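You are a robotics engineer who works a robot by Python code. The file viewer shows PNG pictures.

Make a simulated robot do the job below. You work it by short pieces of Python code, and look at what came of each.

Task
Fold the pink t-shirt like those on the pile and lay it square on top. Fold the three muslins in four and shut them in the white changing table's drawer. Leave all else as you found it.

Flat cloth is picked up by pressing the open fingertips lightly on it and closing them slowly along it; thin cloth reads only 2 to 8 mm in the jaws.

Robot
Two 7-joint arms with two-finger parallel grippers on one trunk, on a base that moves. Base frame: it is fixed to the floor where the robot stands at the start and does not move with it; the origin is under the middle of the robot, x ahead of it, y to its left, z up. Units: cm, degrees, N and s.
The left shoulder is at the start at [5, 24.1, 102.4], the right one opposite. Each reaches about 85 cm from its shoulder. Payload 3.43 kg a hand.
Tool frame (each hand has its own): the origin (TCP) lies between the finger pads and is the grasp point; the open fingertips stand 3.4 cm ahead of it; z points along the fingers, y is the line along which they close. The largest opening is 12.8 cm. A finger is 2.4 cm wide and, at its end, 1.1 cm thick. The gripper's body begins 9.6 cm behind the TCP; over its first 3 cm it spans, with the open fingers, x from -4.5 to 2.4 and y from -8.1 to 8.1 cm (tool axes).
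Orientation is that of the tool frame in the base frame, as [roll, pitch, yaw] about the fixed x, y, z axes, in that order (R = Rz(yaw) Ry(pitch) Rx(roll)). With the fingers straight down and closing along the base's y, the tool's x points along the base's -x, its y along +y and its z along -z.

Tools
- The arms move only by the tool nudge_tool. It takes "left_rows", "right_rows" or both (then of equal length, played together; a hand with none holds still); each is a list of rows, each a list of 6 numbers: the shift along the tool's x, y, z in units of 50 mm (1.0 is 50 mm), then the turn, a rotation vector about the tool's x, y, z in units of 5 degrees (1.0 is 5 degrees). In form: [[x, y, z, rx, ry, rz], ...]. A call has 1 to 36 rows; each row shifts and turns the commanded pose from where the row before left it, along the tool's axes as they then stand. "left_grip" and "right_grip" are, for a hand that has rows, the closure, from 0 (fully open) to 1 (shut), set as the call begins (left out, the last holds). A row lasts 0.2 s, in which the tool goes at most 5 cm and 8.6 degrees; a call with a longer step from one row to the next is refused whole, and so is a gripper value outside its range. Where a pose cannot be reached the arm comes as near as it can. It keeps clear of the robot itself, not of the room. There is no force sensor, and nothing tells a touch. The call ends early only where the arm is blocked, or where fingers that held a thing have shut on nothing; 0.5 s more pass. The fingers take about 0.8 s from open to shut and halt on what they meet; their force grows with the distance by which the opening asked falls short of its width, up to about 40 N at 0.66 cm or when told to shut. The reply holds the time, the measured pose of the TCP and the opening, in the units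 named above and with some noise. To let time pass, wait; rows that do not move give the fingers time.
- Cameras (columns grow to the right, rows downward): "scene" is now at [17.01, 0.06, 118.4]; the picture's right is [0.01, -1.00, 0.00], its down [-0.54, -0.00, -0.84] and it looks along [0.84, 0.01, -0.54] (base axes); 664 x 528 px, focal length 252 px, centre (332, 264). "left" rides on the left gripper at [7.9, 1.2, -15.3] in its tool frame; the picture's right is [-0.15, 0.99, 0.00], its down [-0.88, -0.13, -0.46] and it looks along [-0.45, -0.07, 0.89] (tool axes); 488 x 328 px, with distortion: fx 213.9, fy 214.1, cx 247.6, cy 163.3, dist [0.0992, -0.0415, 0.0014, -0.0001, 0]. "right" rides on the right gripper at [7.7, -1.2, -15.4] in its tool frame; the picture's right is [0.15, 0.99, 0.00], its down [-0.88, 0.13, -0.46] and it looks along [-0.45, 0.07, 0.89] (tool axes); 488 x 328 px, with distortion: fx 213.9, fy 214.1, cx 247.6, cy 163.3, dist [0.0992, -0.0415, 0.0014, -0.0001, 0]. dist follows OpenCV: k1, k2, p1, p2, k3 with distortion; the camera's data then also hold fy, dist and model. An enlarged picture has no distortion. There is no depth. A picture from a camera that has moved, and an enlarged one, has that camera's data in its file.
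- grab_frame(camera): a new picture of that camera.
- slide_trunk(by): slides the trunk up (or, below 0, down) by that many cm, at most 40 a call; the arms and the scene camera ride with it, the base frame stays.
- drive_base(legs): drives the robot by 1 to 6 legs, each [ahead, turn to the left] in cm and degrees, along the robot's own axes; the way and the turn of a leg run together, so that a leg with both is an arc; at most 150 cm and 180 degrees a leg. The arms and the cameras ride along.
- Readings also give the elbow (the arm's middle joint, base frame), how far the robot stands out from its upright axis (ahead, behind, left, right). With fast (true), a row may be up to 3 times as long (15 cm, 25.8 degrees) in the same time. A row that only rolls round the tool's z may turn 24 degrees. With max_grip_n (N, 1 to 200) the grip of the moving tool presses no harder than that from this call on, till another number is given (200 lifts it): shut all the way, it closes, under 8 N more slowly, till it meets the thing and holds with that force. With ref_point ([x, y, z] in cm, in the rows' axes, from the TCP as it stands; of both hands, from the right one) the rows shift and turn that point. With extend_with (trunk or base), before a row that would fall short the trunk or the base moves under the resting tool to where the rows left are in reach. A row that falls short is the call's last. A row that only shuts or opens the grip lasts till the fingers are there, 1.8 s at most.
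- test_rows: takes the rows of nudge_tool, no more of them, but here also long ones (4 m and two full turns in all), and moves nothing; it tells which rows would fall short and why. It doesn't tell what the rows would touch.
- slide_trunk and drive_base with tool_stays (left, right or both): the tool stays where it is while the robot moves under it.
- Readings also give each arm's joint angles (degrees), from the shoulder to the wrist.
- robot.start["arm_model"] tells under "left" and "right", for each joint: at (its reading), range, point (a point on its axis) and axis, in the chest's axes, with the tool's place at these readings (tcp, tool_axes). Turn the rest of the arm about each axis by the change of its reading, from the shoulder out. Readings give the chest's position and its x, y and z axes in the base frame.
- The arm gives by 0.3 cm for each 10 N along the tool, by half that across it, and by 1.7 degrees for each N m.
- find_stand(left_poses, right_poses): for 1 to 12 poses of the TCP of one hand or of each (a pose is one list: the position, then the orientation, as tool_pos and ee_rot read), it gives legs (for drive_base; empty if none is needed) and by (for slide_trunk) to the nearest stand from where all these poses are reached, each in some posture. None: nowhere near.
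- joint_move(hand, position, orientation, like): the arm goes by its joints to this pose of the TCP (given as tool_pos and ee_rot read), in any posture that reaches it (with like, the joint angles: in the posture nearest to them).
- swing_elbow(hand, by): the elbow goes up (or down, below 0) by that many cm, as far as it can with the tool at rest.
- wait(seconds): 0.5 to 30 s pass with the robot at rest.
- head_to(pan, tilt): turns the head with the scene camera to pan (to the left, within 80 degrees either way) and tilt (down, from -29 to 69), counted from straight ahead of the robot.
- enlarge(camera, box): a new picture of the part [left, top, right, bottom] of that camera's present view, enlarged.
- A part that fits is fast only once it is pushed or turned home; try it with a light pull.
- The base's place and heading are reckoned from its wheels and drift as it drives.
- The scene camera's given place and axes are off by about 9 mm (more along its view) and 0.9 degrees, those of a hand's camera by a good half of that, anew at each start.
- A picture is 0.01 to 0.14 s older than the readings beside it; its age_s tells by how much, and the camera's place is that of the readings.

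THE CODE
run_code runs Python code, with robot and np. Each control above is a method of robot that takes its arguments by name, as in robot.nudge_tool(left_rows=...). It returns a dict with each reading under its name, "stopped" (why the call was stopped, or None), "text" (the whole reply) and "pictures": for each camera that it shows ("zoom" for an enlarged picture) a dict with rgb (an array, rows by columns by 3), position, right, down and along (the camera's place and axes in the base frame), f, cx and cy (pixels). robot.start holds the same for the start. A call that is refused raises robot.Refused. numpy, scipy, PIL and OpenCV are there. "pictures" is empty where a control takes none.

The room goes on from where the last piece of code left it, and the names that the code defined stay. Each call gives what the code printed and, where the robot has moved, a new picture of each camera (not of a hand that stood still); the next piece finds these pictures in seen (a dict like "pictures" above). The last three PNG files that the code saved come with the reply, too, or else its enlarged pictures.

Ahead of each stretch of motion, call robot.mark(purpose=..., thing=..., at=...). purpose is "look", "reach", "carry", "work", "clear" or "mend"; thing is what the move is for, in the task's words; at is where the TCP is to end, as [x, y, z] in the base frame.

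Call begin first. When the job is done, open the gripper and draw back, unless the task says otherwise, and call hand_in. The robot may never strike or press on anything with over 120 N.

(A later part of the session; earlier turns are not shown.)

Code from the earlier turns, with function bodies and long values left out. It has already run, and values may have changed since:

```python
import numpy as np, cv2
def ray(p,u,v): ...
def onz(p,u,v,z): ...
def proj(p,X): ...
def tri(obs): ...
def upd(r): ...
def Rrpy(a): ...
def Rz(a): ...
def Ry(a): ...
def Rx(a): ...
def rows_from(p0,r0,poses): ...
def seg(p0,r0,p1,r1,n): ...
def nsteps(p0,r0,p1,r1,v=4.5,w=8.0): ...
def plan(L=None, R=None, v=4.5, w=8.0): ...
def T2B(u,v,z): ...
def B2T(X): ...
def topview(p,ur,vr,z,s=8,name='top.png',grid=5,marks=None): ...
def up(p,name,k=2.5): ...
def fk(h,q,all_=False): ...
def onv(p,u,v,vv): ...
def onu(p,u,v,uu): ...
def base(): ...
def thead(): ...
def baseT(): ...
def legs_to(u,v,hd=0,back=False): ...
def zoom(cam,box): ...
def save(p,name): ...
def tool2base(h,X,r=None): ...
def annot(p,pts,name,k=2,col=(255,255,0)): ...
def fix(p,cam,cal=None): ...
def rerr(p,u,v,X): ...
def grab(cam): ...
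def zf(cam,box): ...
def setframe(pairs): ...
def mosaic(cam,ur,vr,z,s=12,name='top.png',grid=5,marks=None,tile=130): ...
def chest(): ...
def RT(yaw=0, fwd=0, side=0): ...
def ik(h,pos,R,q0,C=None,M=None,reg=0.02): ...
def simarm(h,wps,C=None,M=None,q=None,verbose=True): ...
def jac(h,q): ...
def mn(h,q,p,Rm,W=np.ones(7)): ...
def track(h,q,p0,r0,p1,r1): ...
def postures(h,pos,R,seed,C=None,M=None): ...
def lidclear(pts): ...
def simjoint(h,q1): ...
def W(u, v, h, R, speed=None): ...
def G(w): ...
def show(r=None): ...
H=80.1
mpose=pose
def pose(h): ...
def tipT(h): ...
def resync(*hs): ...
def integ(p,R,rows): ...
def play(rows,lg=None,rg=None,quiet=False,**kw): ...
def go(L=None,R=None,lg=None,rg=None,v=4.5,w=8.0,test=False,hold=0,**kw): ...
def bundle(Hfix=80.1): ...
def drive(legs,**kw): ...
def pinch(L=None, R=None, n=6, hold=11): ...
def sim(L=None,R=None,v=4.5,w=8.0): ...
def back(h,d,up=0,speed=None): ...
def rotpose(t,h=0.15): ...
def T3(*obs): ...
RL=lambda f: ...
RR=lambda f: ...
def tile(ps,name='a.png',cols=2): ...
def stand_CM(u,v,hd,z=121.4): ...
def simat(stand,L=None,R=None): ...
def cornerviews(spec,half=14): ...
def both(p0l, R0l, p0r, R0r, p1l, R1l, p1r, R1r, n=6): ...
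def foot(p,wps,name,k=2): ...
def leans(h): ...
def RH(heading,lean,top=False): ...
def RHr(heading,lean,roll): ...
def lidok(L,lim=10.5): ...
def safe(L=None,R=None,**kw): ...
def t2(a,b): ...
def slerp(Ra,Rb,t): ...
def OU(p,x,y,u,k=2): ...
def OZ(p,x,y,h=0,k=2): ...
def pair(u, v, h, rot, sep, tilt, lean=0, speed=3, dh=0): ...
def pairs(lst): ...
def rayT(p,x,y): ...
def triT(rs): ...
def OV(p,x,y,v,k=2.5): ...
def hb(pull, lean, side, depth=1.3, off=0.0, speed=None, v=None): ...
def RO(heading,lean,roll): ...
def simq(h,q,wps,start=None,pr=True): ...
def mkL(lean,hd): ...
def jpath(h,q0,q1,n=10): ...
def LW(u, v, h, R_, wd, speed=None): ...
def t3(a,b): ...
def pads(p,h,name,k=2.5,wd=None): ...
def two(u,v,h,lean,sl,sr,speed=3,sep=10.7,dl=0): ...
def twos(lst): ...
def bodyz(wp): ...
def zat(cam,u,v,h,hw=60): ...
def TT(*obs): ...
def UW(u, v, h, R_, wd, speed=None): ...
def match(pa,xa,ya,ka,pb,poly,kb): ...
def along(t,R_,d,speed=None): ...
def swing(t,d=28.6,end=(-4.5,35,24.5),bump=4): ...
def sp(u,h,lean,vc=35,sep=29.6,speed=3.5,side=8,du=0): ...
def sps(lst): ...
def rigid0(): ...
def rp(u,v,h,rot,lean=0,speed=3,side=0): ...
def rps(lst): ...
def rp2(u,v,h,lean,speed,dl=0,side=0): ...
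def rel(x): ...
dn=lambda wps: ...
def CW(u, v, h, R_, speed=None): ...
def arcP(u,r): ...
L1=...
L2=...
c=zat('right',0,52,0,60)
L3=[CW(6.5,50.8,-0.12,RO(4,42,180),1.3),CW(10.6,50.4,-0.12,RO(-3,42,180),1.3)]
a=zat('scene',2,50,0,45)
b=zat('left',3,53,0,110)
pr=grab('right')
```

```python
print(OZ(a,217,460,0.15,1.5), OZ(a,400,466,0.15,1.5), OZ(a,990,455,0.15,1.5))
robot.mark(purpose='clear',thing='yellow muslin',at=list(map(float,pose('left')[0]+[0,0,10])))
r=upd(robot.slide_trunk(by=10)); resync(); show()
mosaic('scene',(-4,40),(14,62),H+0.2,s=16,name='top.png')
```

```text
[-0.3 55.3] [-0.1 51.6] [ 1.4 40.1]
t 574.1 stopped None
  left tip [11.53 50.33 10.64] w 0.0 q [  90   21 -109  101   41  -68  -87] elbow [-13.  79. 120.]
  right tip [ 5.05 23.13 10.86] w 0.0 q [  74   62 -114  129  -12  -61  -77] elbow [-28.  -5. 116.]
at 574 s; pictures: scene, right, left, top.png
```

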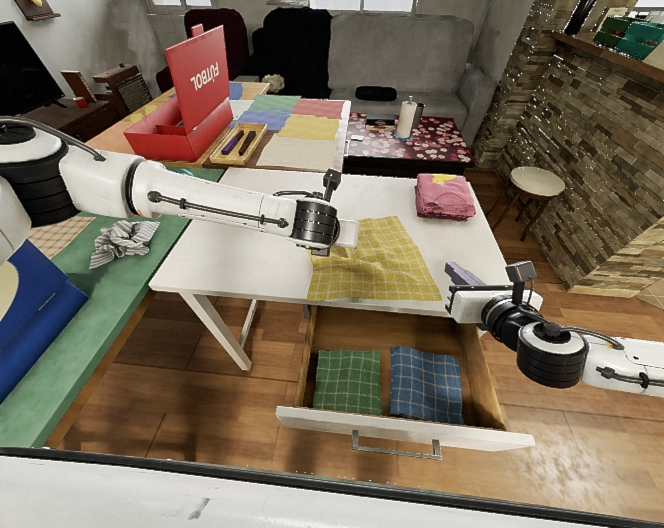

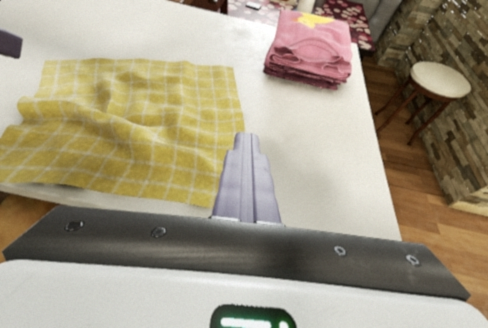

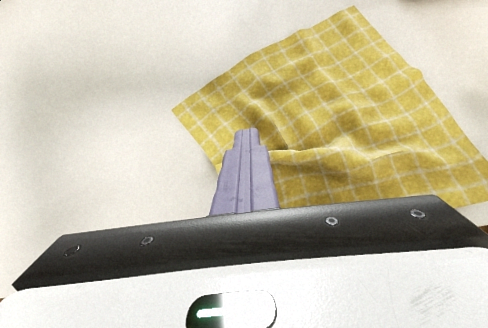

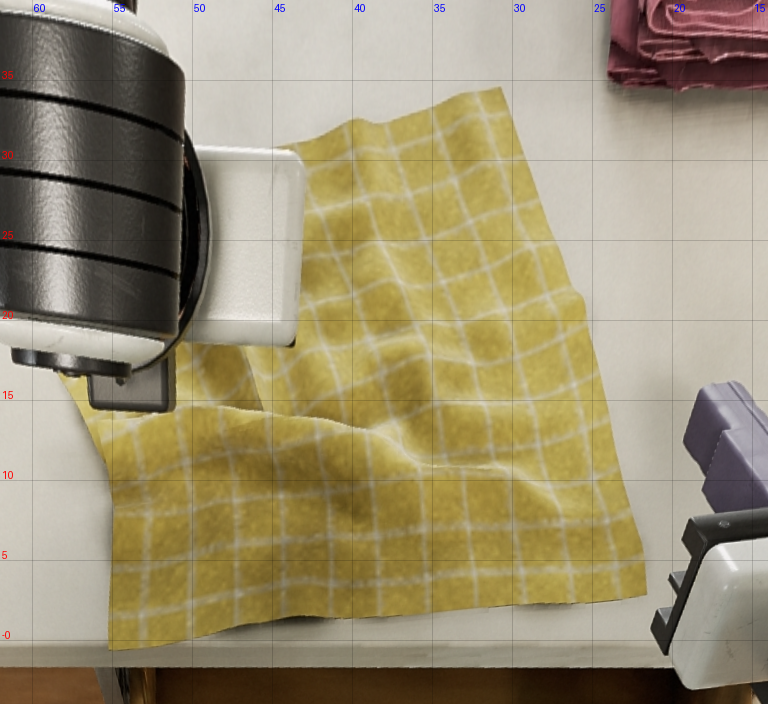

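```python
vL,vR=53.4,23.4; wd=4.2
LA=[UW(3.0,53.2,3.5,RT(262,1,0),wd,3.5),UW(2.1,vL,0.9,RT(270,-2.5,0),wd,2)]
RA=[UW(5.3,23.4,3.5,RT(98,1,0),wd,3.5),UW(5.3,vR,0.9,RT(90,-2.5,0),wd,2)]
LB=[UW(2.1,vL,-0.06,RT(270,-2.5,0),wd,0.5),UW(2.05,vL,-0.06,RT(270,0,0),wd,1),UW(1.5,vL,-0.06,RT(270,14,0),wd,1),UW(0.5,vL,-0.06,RT(270,42,0),wd,1),UW(0.05,vL,-0.06,RT(270,42,0),wd,.5)]
RB=[UW(5.3,vR,-0.06,RT(90,-2.5,0),wd,0.5),UW(3.4,vR,-0.06,RT(90,-2.5,0),wd,1),UW(1.8,vR,-0.06,RT(90,14,0),wd,1),UW(0.5,vR,-0.06,RT(90,42,0),wd,1),UW(0.05,vR,-0.06,RT(90,42,0),wd,.5)]
sim(L=LA+LB,R=RA+RB)
print(safe(L=LA+LB,R=RA+RB))
```

```text
l [ 0.9 53.5 87. ] q [ 74  22 -87  86  75 -85 -34] err 0.0 elbow [-15.  79. 113.] wrist [  0.  53. 111.] lid 24.7
l [ 0.2 53.4 84.5] q [ 72  21 -87  82  76 -85 -29] err 0.0 elbow [-15.  79. 112.] wrist [  1.  53. 108.] lid 25.1
l [ 0.2 53.4 83.5] q [ 71  20 -88  81  75 -84 -29] err 0.0 elbow [-15.  78. 112.] wrist [  1.  53. 107.] lid 25.6
l [-0.1 53.4 83.4] q [ 71  22 -89  84  73 -83 -27] err 0.0 elbow [-15.  79. 111.] wrist [ -0.  53. 107.] lid 25.0
l [-1.4 53.4 82.8] q [ 69  27 -93 100  55 -78 -12] err 0.0 elbow [-16.  82. 111.] wrist [ -7.  53. 106.] lid 22.4
l [-3.3 53.4 81.2] q [  61   28 -106  114   11  -83   13] err 0.0 elbow [-18.  82. 107.] wrist [-19.  53.  99.] lid 21.5
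l [-3.8 53.4 81.2] q [  61   28 -106  115   11  -83   13] err 0.0 elbow [-19.  82. 107.] wrist [-20.  53.  99.] lid 21.9
r [ 3.2 23.1 87. ] q [ 73  41 -84  88  77 -83 -51] err 0.0 elbow [-19.   3. 114.] wrist [  3.  23. 111.] 
r [ 3.4 23.4 84.5] q [ 71  37 -85  81  78 -83 -46] err 0.0 elbow [-18.   4. 113.] wrist [  4.  23. 108.] 
r [ 3.4 23.4 83.5] q [ 70  37 -85  80  77 -82 -46] err 0.0 elbow [-18.   4. 113.] wrist [  4.  23. 107.] 
r [ 1.5 23.4 83.5] q [ 69  39 -85  86  77 -82 -43] err 0.0 elbow [-19.   3. 113.] wrist [  2.  23. 107.] 
r [-1.1 23.4 82.8] q [ 65  50 -88 108  57 -72 -27] err 0.0 elbow [-23.  -1. 112.] wrist [ -7.  23. 106.] 
r [-3.3 23.4 81.2] q [ 50  56 -94 123   5 -67   1] err 0.0 elbow [-28.  -3. 109.] wrist [-19.  23.  99.] 
r [-3.8 23.4 81.2] q [ 50  56 -95 123   4 -67   1] err 0.0 elbow [-28.  -3. 109.] wrist [-20.  23.  99.] 
28 rows: every row is in reach
True
at 574 s; pictures: scene
```

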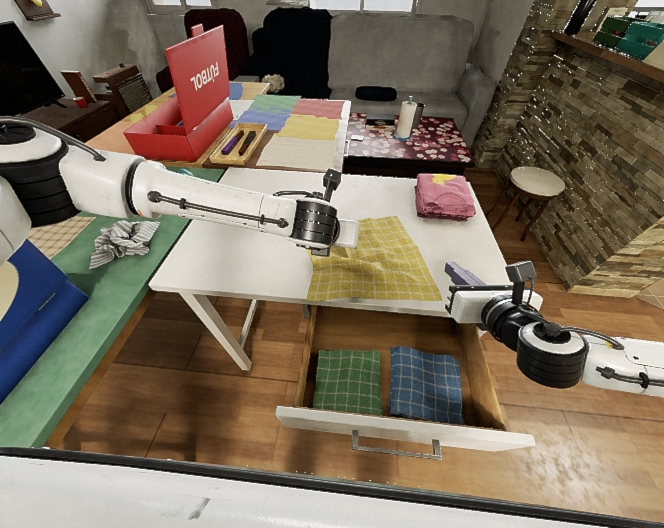

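```python
robot.mark(purpose='reach',thing='yellow muslin',at=list(map(float,RA[-1][0])))
r=go(L=LA,R=RA,lg=G(wd),rg=G(wd),max_grip_n=200); show()
b=zat('left',1,53,0,80); c=zat('right',3,24,0,80)
pads(b,'left','b.png',2); pads(c,'right','c.png',2)
```

```text
t 577.7 stopped None
  left tip [-0.   53.35  1.06] w 4.16 q [ 71  21 -87  82  76 -85 -29] elbow [-15.  79. 112.]
  right tip [ 3.18 23.44  1.02] w 4.16 q [ 70  37 -84  81  77 -84 -46] elbow [-18.   4. 113.]
t 577.7 stopped None
  left tip [-0.   53.35  1.06] w 4.16 q [ 71  21 -87  82  76 -85 -29] elbow [-15.  79. 112.]
  right tip [ 3.18 23.44  1.02] w 4.16 q [ 70  37 -84  81  77 -84 -46] elbow [-18.   4. 113.]
at 578 s; pictures: scene, right, left, b.png, c.png
```

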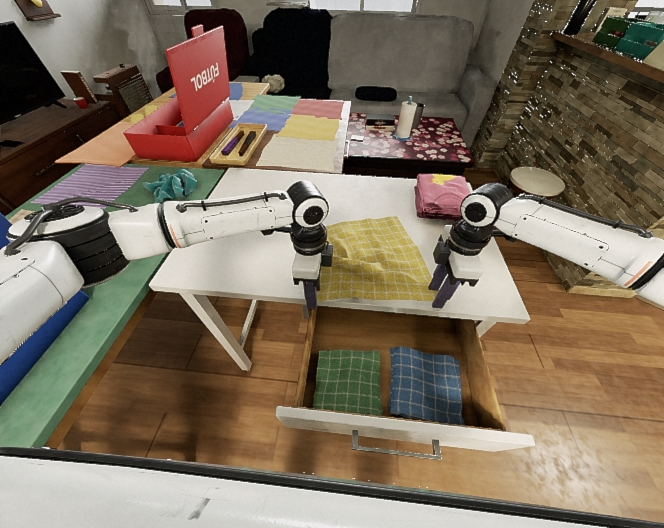

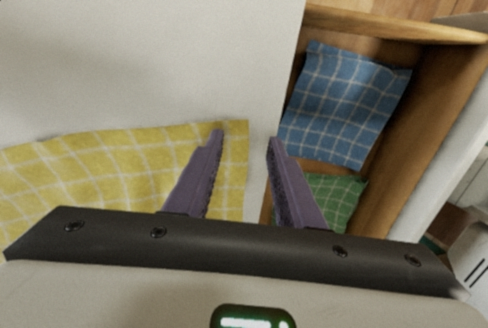

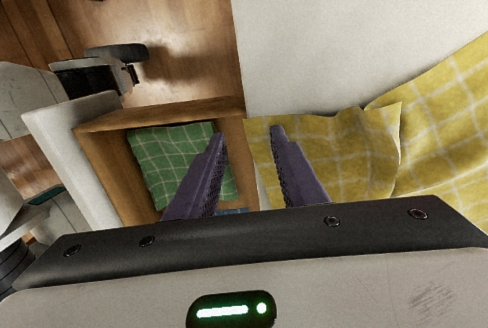

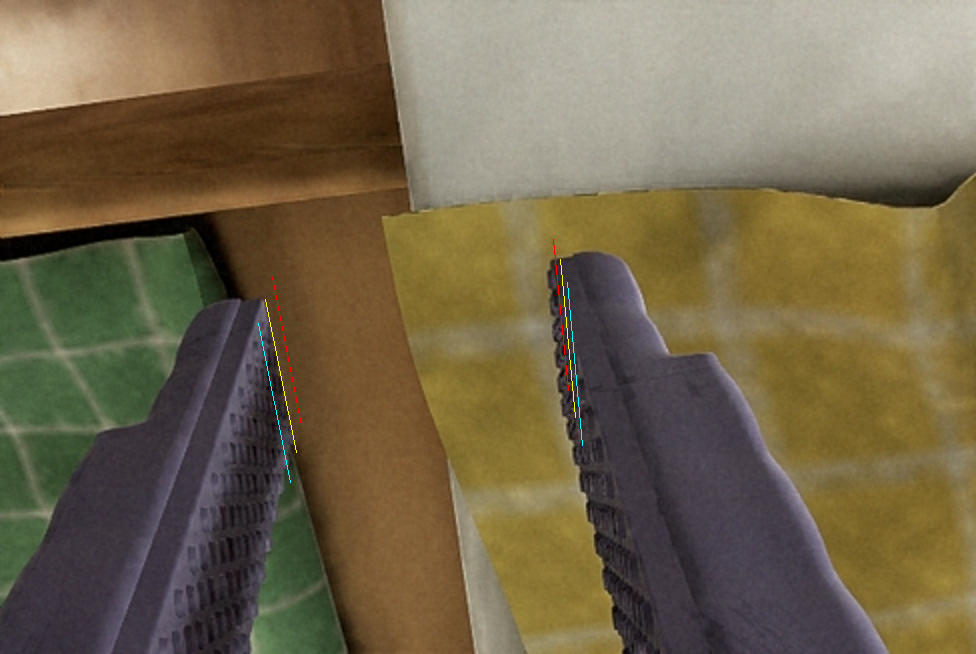

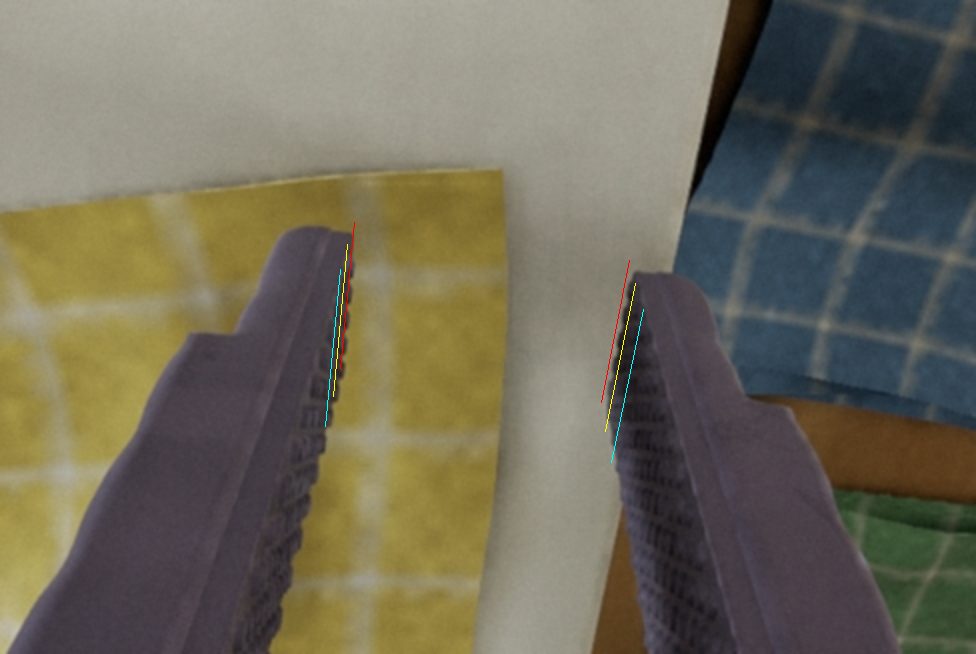

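```python
robot.mark(purpose='reach',thing='yellow muslin',at=list(map(float,RB[-1][0])))
r=go(L=LB,R=RB); show()
b=zat('left',-1,53.4,-1,70); c=zat('right',-1,23.4,-1,70)
pads(b,'left','b.png',2); pads(c,'right','c.png',2)
```

```text
t 581.3 stopped None
  left tip [-1.45 53.37 -1.35] w 4.16 q [  60   29 -105  115   10  -82   12] elbow [-19.  83. 107.]
  right tip [-1.52 23.4  -1.38] w 4.16 q [ 49  56 -93 123   4 -67   0] elbow [-29.  -3. 109.]
t 581.3 stopped None
  left tip [-1.45 53.37 -1.35] w 4.16 q [  60   29 -105  115   10  -82   12] elbow [-19.  83. 107.]
  right tip [-1.52 23.4  -1.38] w 4.16 q [ 49  56 -93 123   4 -67   0] elbow [-29.  -3. 109.]
at 581 s; pictures: scene, right, left, b.png, c.png
```

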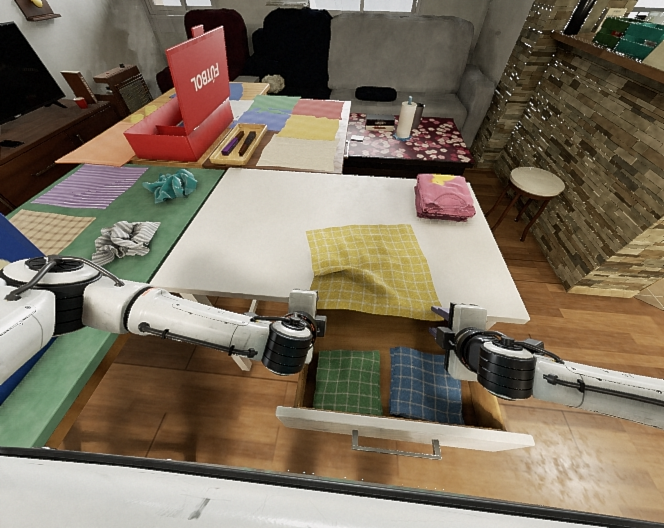

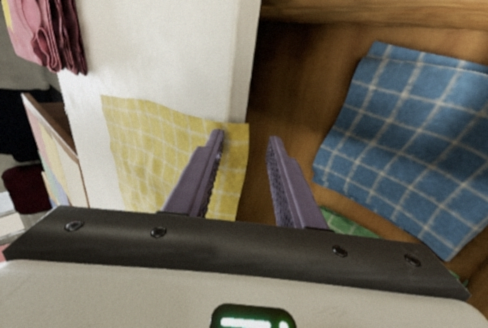

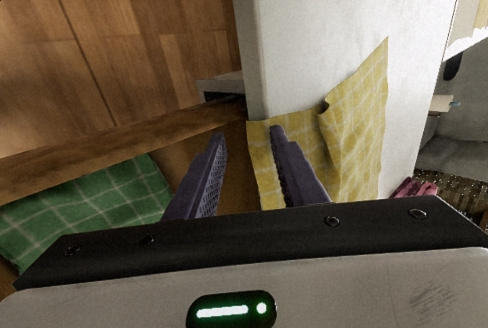

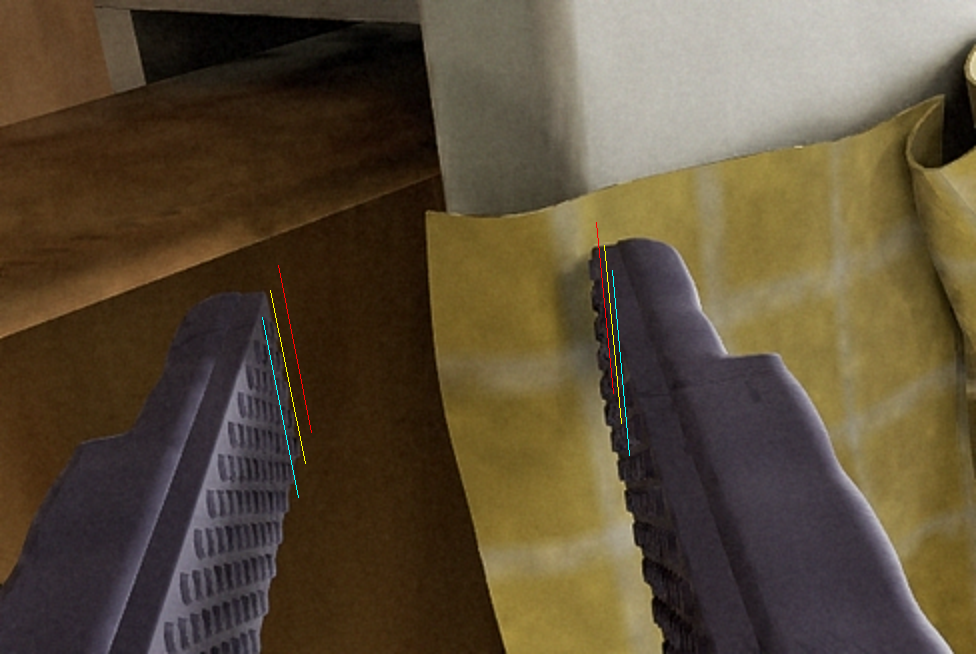

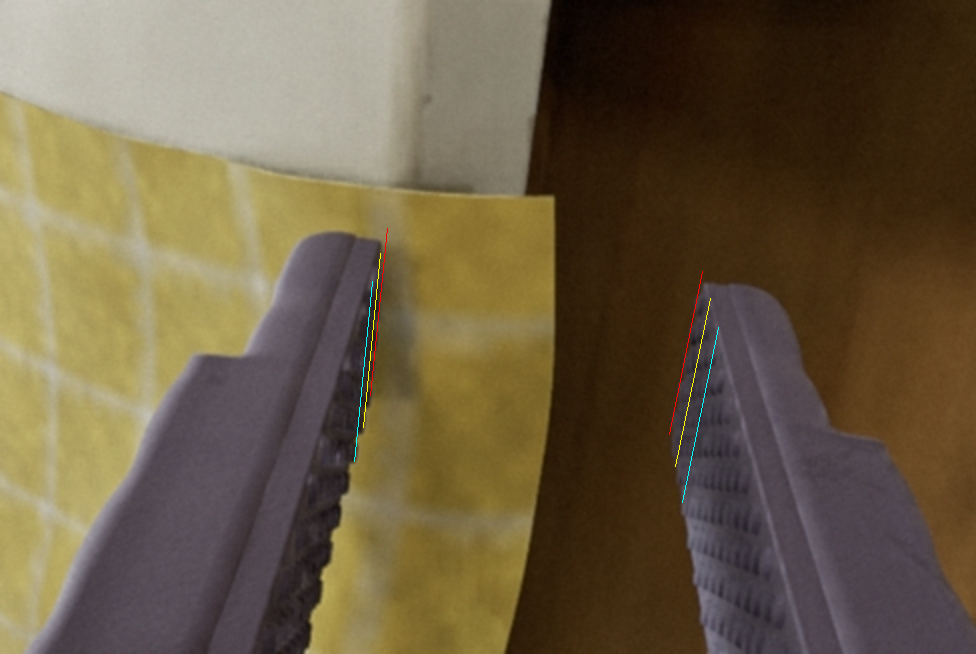

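```python
LC=[W(-0.3,vL,0.3,RT(270,42,0),1.1)]; RC=[W(-0.3,vR,0.3,RT(90,42,0),1.1)]
robot.mark(purpose='reach',thing='yellow muslin',at=list(map(float,RC[-1][0])))
r=go(L=LC,R=RC,lg=1,rg=1,hold=3,max_grip_n=200); show()
b=zat('left',-1,53.4,0,70); c=zat('right',-1,23.4,0,70)
up(b,'b.png',2); up(c,'c.png',2)
```

```text
t 582.4 stopped None
  left tip [-0.19 53.4   0.38] w 0.0 q [  63   29 -104  115   14  -82   11] elbow [-18.  83. 108.]
  right tip [-0.31 23.41  0.39] w 0.0 q [ 51  57 -92 124   8 -68  -2] elbow [-28.  -4. 110.]
t 582.4 stopped None
  left tip [-0.19 53.4   0.38] w 0.0 q [  63   29 -104  115   14  -82   11] elbow [-18.  83. 108.]
  right tip [-0.31 23.41  0.39] w 0.0 q [ 51  57 -92 124   8 -68  -2] elbow [-28.  -4. 110.]
at 582 s; pictures: scene, right, left, b.png, c.png
```

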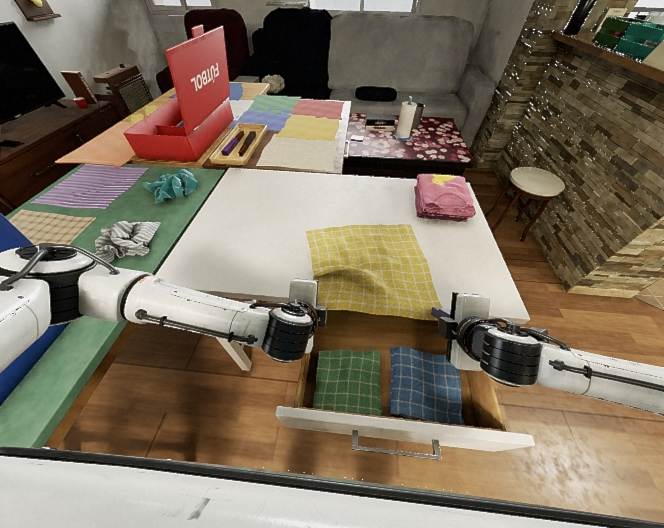

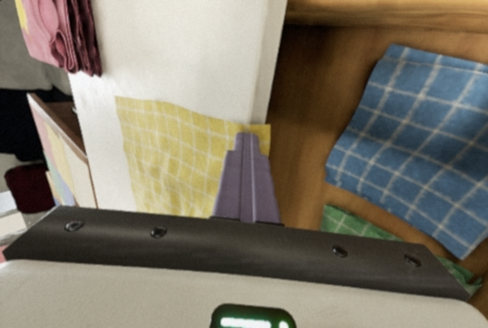

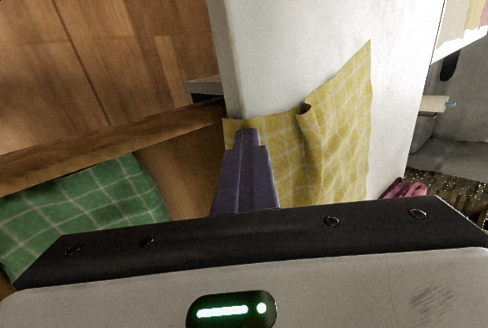

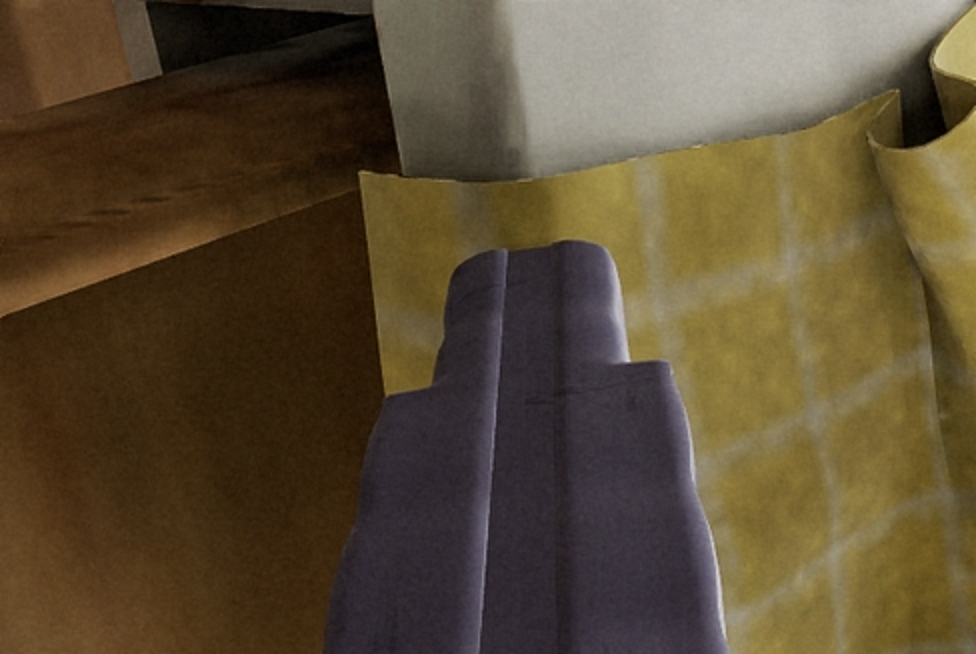

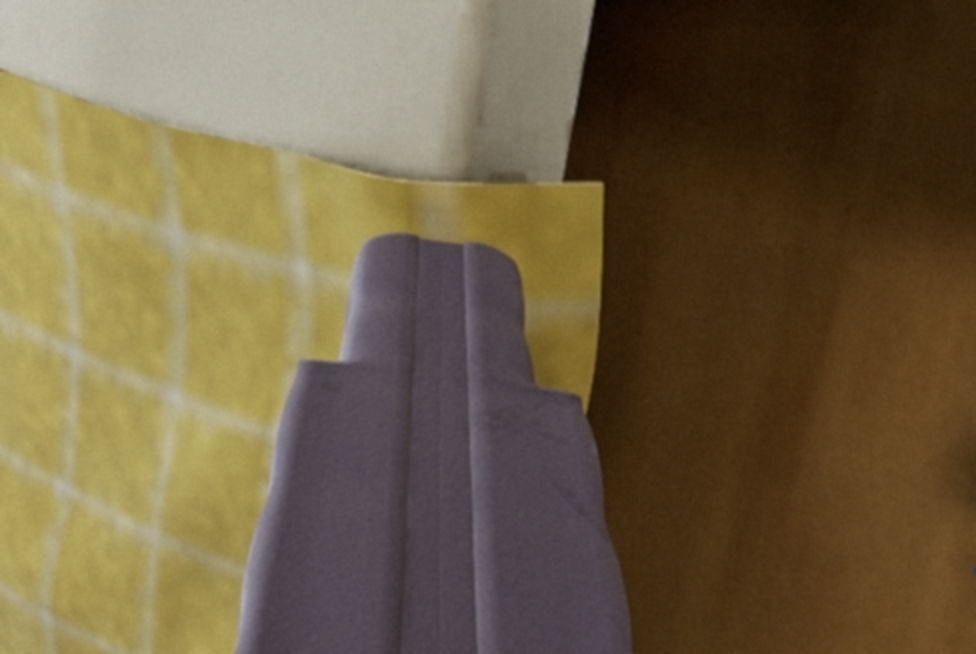

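```python
def onlen(p,x,y,k,Lc):
    out=[]
    for h in np.arange(-2.4,0.3,0.3):
        X=B2T(onz(p,x/k,y/k,H+h)); out.append((round(h,1),round(X[0],2),round(X[1],2),round(float(np.hypot(X[0],h-0.1)),2)))
    return out
print(*onlen(b,360,172,2,2.5),sep='\n'); print()
print(*onlen(c,603,183,2,2.5),sep='\n')
print(OZ(b,520,150,0,2),OZ(c,475,150,0,2))
ln=60
def lw(u,h,ln=60,sp_=None,wd=4.2): return LW(u,vL,h,RT(270,ln,0),wd,sp_),LW(u,vR,h,RT(90,ln,0),wd,sp_)
P=[(W(-1.5,vL,1.2,RT(270,47,0),1.2),W(-1.5,vR,1.2,RT(90,47,0),1.2)),lw(-3.8,-1.5,56,1.2),lw(-2.8,-2.3,60,1.2),lw(-0.8,-3.0,60,1.0),lw(-1.0,-1.3,60,0.7)]
sim(L=[p[0] for p in P],R=[p[1] for p in P]); print(safe(L=[p[0] for p in P],R=[p[1] for p in P]))
```

```text
(np.float64(-2.4), np.float64(-0.92), np.float64(55.16), 2.67)
(np.float64(-2.1), np.float64(-1.12), np.float64(55.25), 2.47)
(np.float64(-1.8), np.float64(-1.31), np.float64(55.34), 2.31)
(np.float64(-1.5), np.float64(-1.51), np.float64(55.43), 2.2)
(np.float64(-1.2), np.float64(-1.7), np.float64(55.53), 2.14)
(np.float64(-0.9), np.float64(-1.89), np.float64(55.62), 2.14)
(np.float64(-0.6), np.float64(-2.09), np.float64(55.71), 2.2)
(np.float64(-0.3), np.float64(-2.28), np.float64(55.8), 2.32)
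(np.float64(-0.0), np.float64(-2.48), np.float64(55.89), 2.48)

(np.float64(-2.4), np.float64(-0.82), np.float64(21.82), 2.63)
(np.float64(-2.1), np.float64(-1.02), np.float64(21.72), 2.42)
(np.float64(-1.8), np.float64(-1.21), np.float64(21.62), 2.25)
(np.float64(-1.5), np.float64(-1.41), np.float64(21.52), 2.13)
(np.float64(-1.2), np.float64(-1.61), np.float64(21.42), 2.07)
(np.float64(-0.9), np.float64(-1.8), np.float64(21.31), 2.06)
(np.float64(-0.6), np.float64(-2.0), np.float64(21.21), 2.12)
(np.float64(-0.3), np.float64(-2.19), np.float64(21.11), 2.23)
(np.float64(-0.0), np.float64(-2.39), np.float64(21.01), 2.39)
[-0.  55.5] [-0.4 21.2]
l [-4.  53.4 83.6] q [  61   28 -107  119    6  -88   15] err 0.0 elbow [-19.  82. 107.] wrist [-21.  53. 100.] lid 21.7
l [-5.4 53.4 82.2] q [  56   26 -113  117  -10  -92   20] err 0.0 elbow [-20.  81. 105.] wrist [-25.  53.  95.] lid 22.3
l [-4.7 53.4 81.3] q [  55   25 -115  113  -15  -92   23] err 0.0 elbow [-20.  81. 104.] wrist [-25.  53.  93.] lid 23.7
l [-2.7 53.4 80.6] q [  56   25 -114  109  -14  -88   23] err 0.0 elbow [-20.  81. 104.] wrist [-23.  53.  92.] lid 23.8
l [-2.9 53.4 82.3] q [  57   25 -114  112  -13  -90   22] err 0.0 elbow [-19.  81. 105.] wrist [-23.  53.  94.] lid 23.3
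r [-4.  23.4 83.6] q [ 48  58 -93 127  -2 -70   2] err 0.0 elbow [-29.  -4. 109.] wrist [-21.  23. 100.] 
r [-5.4 23.4 82.2] q [ 40  57 -96 125 -23 -71  11] err 0.0 elbow [-31.  -4. 107.] wrist [-25.  23.  95.] 
r [-4.7 23.4 81.3] q [ 38  55 -97 121 -29 -71  15] err 0.0 elbow [-31.  -3. 106.] wrist [-25.  23.  93.] 
r [-2.7 23.4 80.6] q [ 39  54 -96 117 -28 -68  15] err 0.0 elbow [-30.  -3. 106.] wrist [-23.  23.  92.] 
r [-2.9 23.4 82.3] q [ 40  55 -95 121 -26 -69  13] err 0.0 elbow [-30.  -3. 107.] wrist [-23.  23.  94.] 
11 rows: every row is in reach
True
at 582 s; pictures: scene
```

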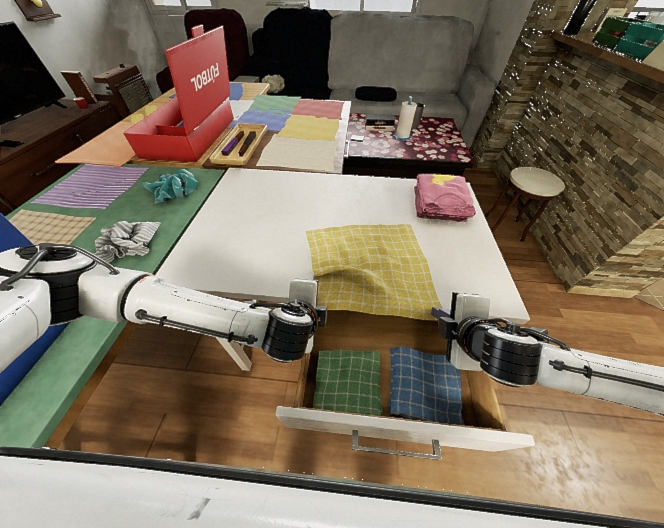

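```python
robot.mark(purpose='mend',thing='yellow muslin',at=list(map(float,lw(-0.7,-2.7)[1][0])))
r=go(L=[W(-1.7,vL,1.2,RT(270,47,0),1.7)],R=[W(-1.7,vR,1.2,RT(90,47,0),1.7)])
P=[lw(-3.8,-1.2,55,1.1),lw(-2.6,-2.1,60,1.1),(lw(-0.6,-2.7,60,0.9)[0],lw(-0.7,-2.7,60,0.9)[1])]
r=go(L=[p[0] for p in P],R=[p[1] for p in P],lg=G(wd),rg=G(wd)); show()
b=zat('left',-1,53.4,-1,70); c=zat('right',-1,23.4,-1,70)
pads(b,'left','b.png',2); pads(c,'right','c.png',2)
```

```text
t 583.3 stopped None
  left tip [-1.65 53.34  1.33] w 0.0 q [  61   28 -107  119    5  -88   14] elbow [-19.  83. 107.]
  right tip [-1.73 23.34  1.26] w 0.0 q [ 47  58 -93 128  -2 -70   2] elbow [-30.  -4. 109.]
t 585.6 stopped None
  left tip [ 0.48 53.38 -0.77] w 4.24 q [  56   25 -114  110  -13  -88   22] elbow [-19.  81. 105.]
  right tip [ 0.34 23.39 -0.85] w 4.24 q [ 39  54 -95 118 -27 -68  14] elbow [-30.  -3. 106.]
t 585.6 stopped None
  left tip [ 0.48 53.38 -0.77] w 4.24 q [  56   25 -114  110  -13  -88   22] elbow [-19.  81. 105.]
  right tip [ 0.34 23.39 -0.85] w 4.24 q [ 39  54 -95 118 -27 -68  14] elbow [-30.  -3. 106.]
at 586 s; pictures: scene, right, left, b.png, c.png
```

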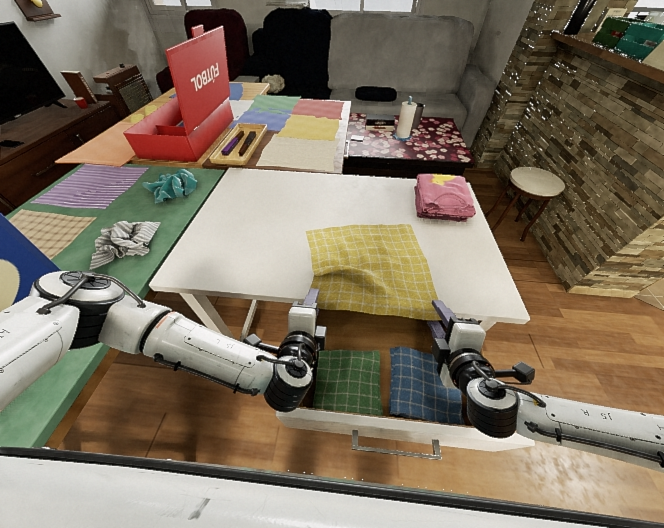

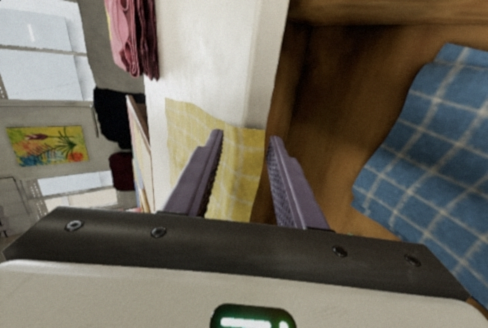

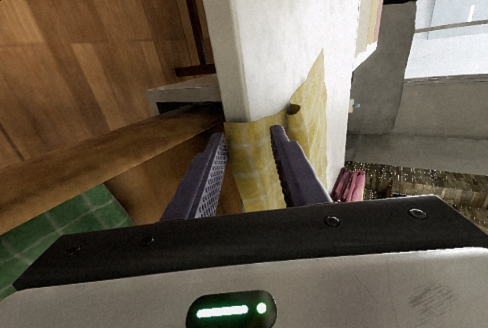

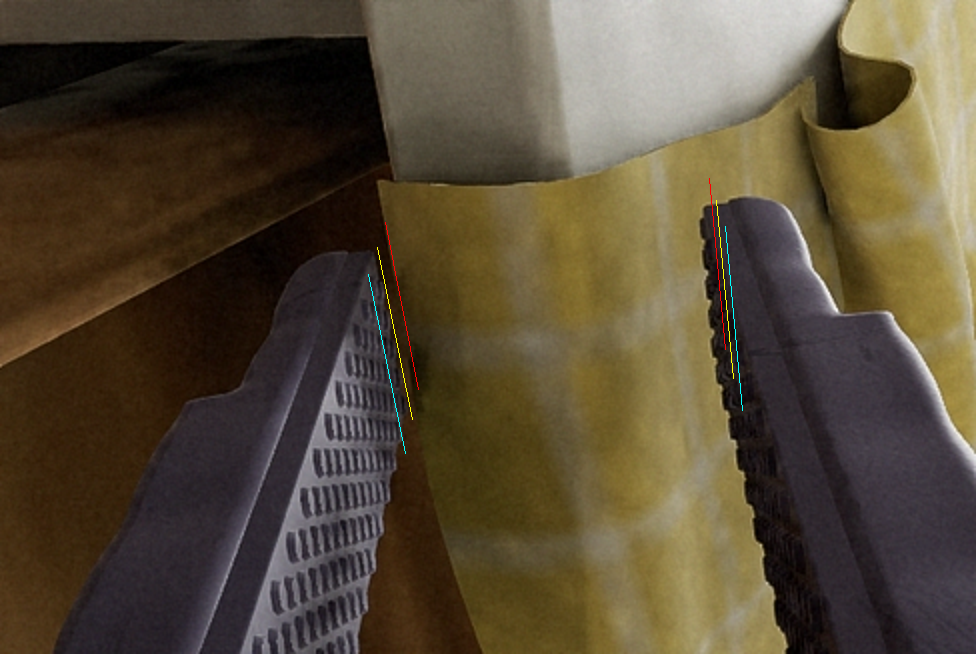

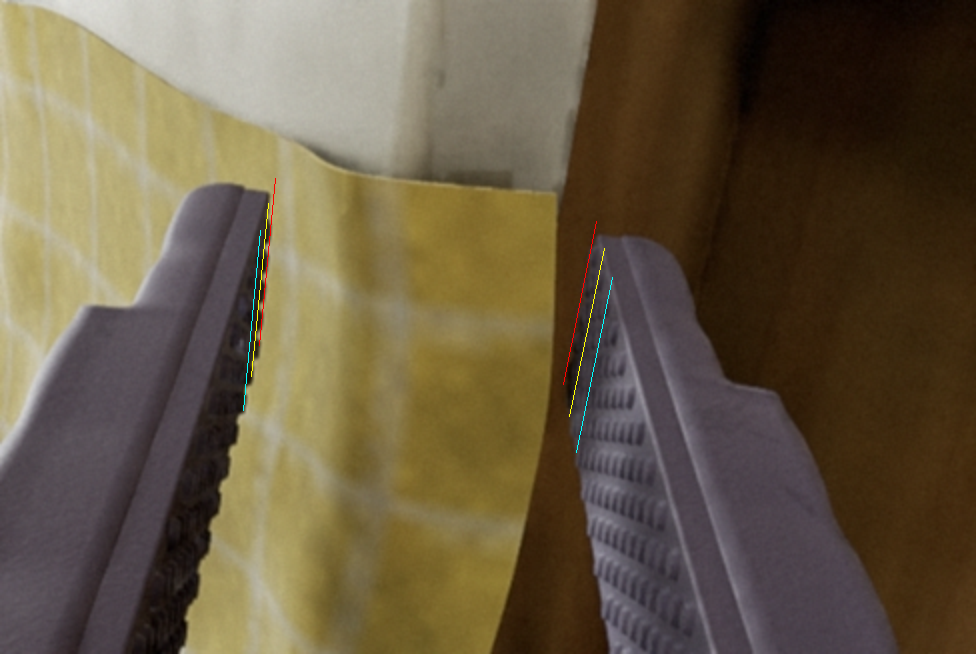

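```python
print(*onlen(b,378,181,2,2.5),sep='\n'); print()
print(*onlen(c,557,193,2,2.5),sep='\n')
for h,p in (('left',b),('right',c)):
    P_,R_=mpose(h); y=R_.apply([0,1,0]); y=y if y[2]>0 else -y
    print(h,'lower tip',B2T(P_+R_.apply([0,0,3.4])-y*2.12)-[0,0,H])
```

```text
(np.float64(-2.4), np.float64(-0.82), np.float64(55.22), 2.63)
(np.float64(-2.1), np.float64(-1.18), np.float64(55.35), 2.5)
(np.float64(-1.8), np.float64(-1.55), np.float64(55.47), 2.45)
(np.float64(-1.5), np.float64(-1.92), np.float64(55.6), 2.5)
(np.float64(-1.2), np.float64(-2.29), np.float64(55.73), 2.63)
(np.float64(-0.9), np.float64(-2.65), np.float64(55.86), 2.84)
(np.float64(-0.6), np.float64(-3.02), np.float64(55.99), 3.1)
(np.float64(-0.3), np.float64(-3.39), np.float64(56.11), 3.41)
(np.float64(-0.0), np.float64(-3.75), np.float64(56.24), 3.76)

(np.float64(-2.4), np.float64(-0.16), np.float64(21.99), 2.51)
(np.float64(-2.1), np.float64(-0.55), np.float64(21.84), 2.27)
(np.float64(-1.8), np.float64(-0.94), np.float64(21.69), 2.12)
(np.float64(-1.5), np.float64(-1.32), np.float64(21.53), 2.08)
(np.float64(-1.2), np.float64(-1.71), np.float64(21.38), 2.15)
(np.float64(-0.9), np.float64(-2.1), np.float64(21.22), 2.32)
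(np.float64(-0.6), np.float64(-2.49), np.float64(21.07), 2.58)
(np.float64(-0.3), np.float64(-2.87), np.float64(20.91), 2.9)
(np.float64(-0.0), np.float64(-3.26), np.float64(20.76), 3.26)
left lower tip [-0.59 53.38 -2.6 ]
right lower tip [-0.73 23.4  -2.68]
at 586 s; pictures: none, as the robot has not moved
```

```python
Lp=[lw(u,h,60,0.7)[0] for u,h in ((-1.2,-2.0),(-1.65,-1.25),(-1.6,-0.6))]
Rp=[lw(u,h,60,0.7)[1] for u,h in ((-0.7,-1.9),(-1.05,-1.25),(-1.15,-0.6))]
robot.mark(purpose='mend',thing='yellow muslin',at=list(map(float,Rp[-1][0])))
r=go(L=Lp,R=Rp); show()
b=zat('left',-1,53.4,0,70); c=zat('right',-1,23.4,0,70)
pads(b,'left','b.png',2); pads(c,'right','c.png',2)
```

```text
t 587.1 stopped None
  left tip [-0.58 53.4   1.29] w 4.24 q [  57   26 -113  115  -13  -91   21] elbow [-19.  81. 105.]
  right tip [-0.1  23.32  1.21] w 4.24 q [ 41  56 -95 122 -25 -70  13] elbow [-30.  -3. 107.]
t 587.1 stopped None
  left tip [-0.58 53.4   1.29] w 4.24 q [  57   26 -113  115  -13  -91   21] elbow [-19.  81. 105.]
  right tip [-0.1  23.32  1.21] w 4.24 q [ 41  56 -95 122 -25 -70  13] elbow [-30.  -3. 107.]
at 587 s; pictures: scene, right, left, b.png, c.png
```

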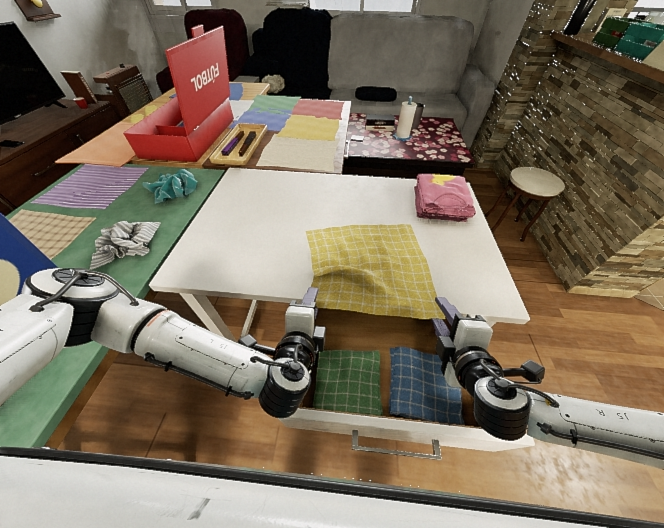

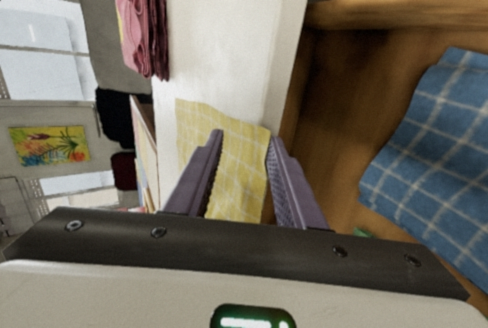

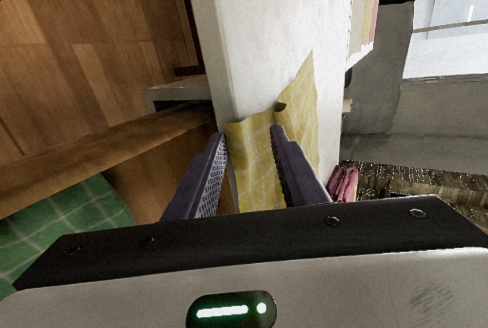

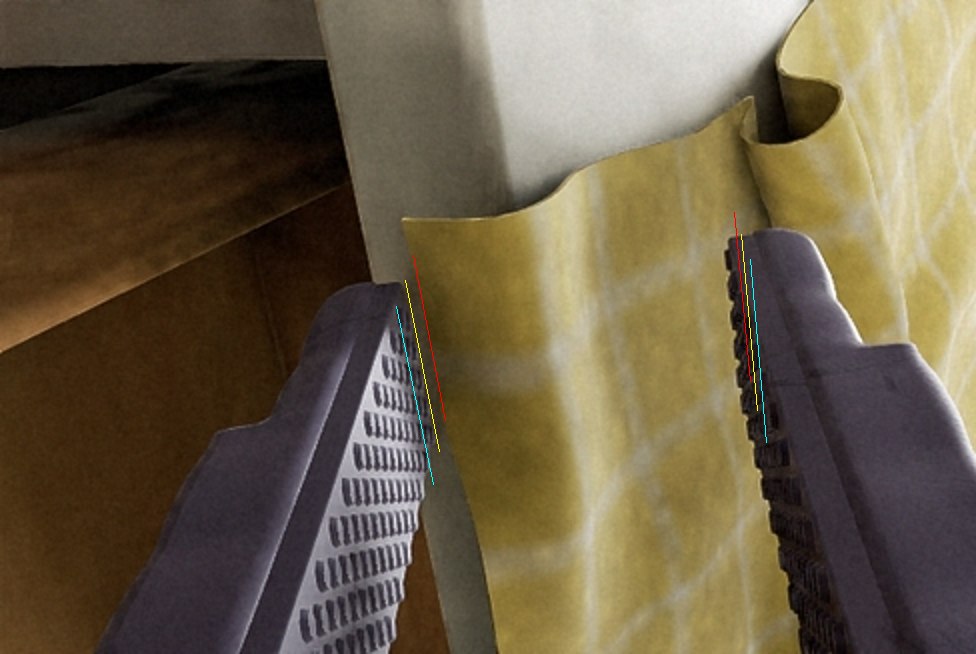

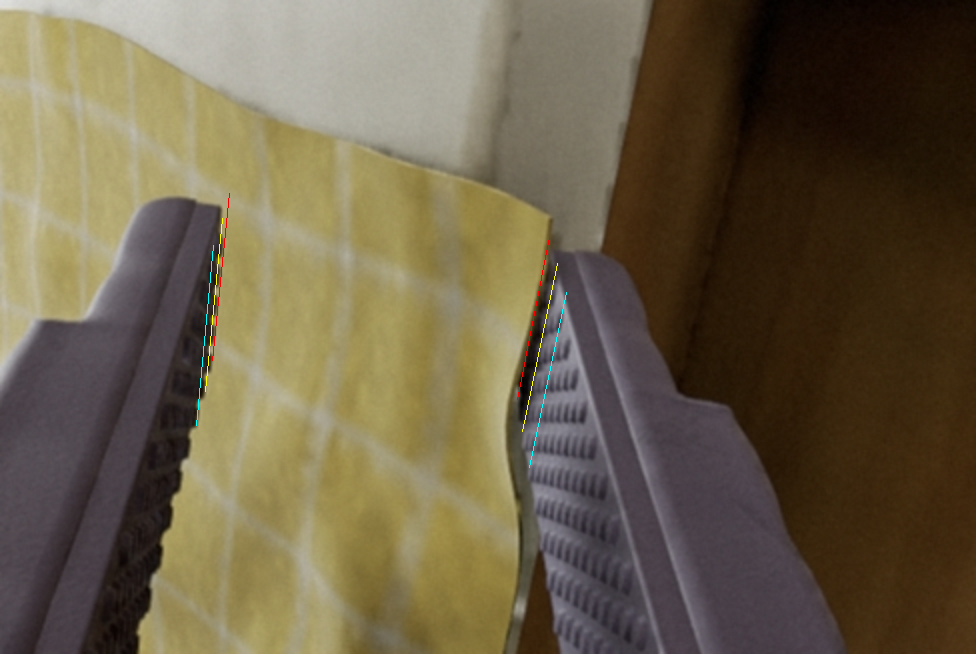

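```python
print(*onlen(b,403,219,2,2.5),sep='\n'); print()
z1=zat('left',-1,54,0,35); pads(z1,'left','b.png',2)
z2=zat('scene',-0.5,52,0,25); up(z2,'a.png',1.5)
z3=zat('right',-0.5,52,0,40); up(z3,'c.png',2)
```

```text
(np.float64(-2.4), np.float64(0.55), np.float64(54.32), 2.56)
(np.float64(-2.1), np.float64(0.19), np.float64(54.45), 2.21)
(np.float64(-1.8), np.float64(-0.18), np.float64(54.58), 1.91)
(np.float64(-1.5), np.float64(-0.54), np.float64(54.71), 1.69)
(np.float64(-1.2), np.float64(-0.91), np.float64(54.84), 1.59)
(np.float64(-0.9), np.float64(-1.27), np.float64(54.97), 1.62)
(np.float64(-0.6), np.float64(-1.64), np.float64(55.1), 1.78)
(np.float64(-0.3), np.float64(-2.0), np.float64(55.23), 2.04)
(np.float64(-0.0), np.float64(-2.37), np.float64(55.36), 2.37)
at 587 s; pictures: b.png, a.png, c.png
```

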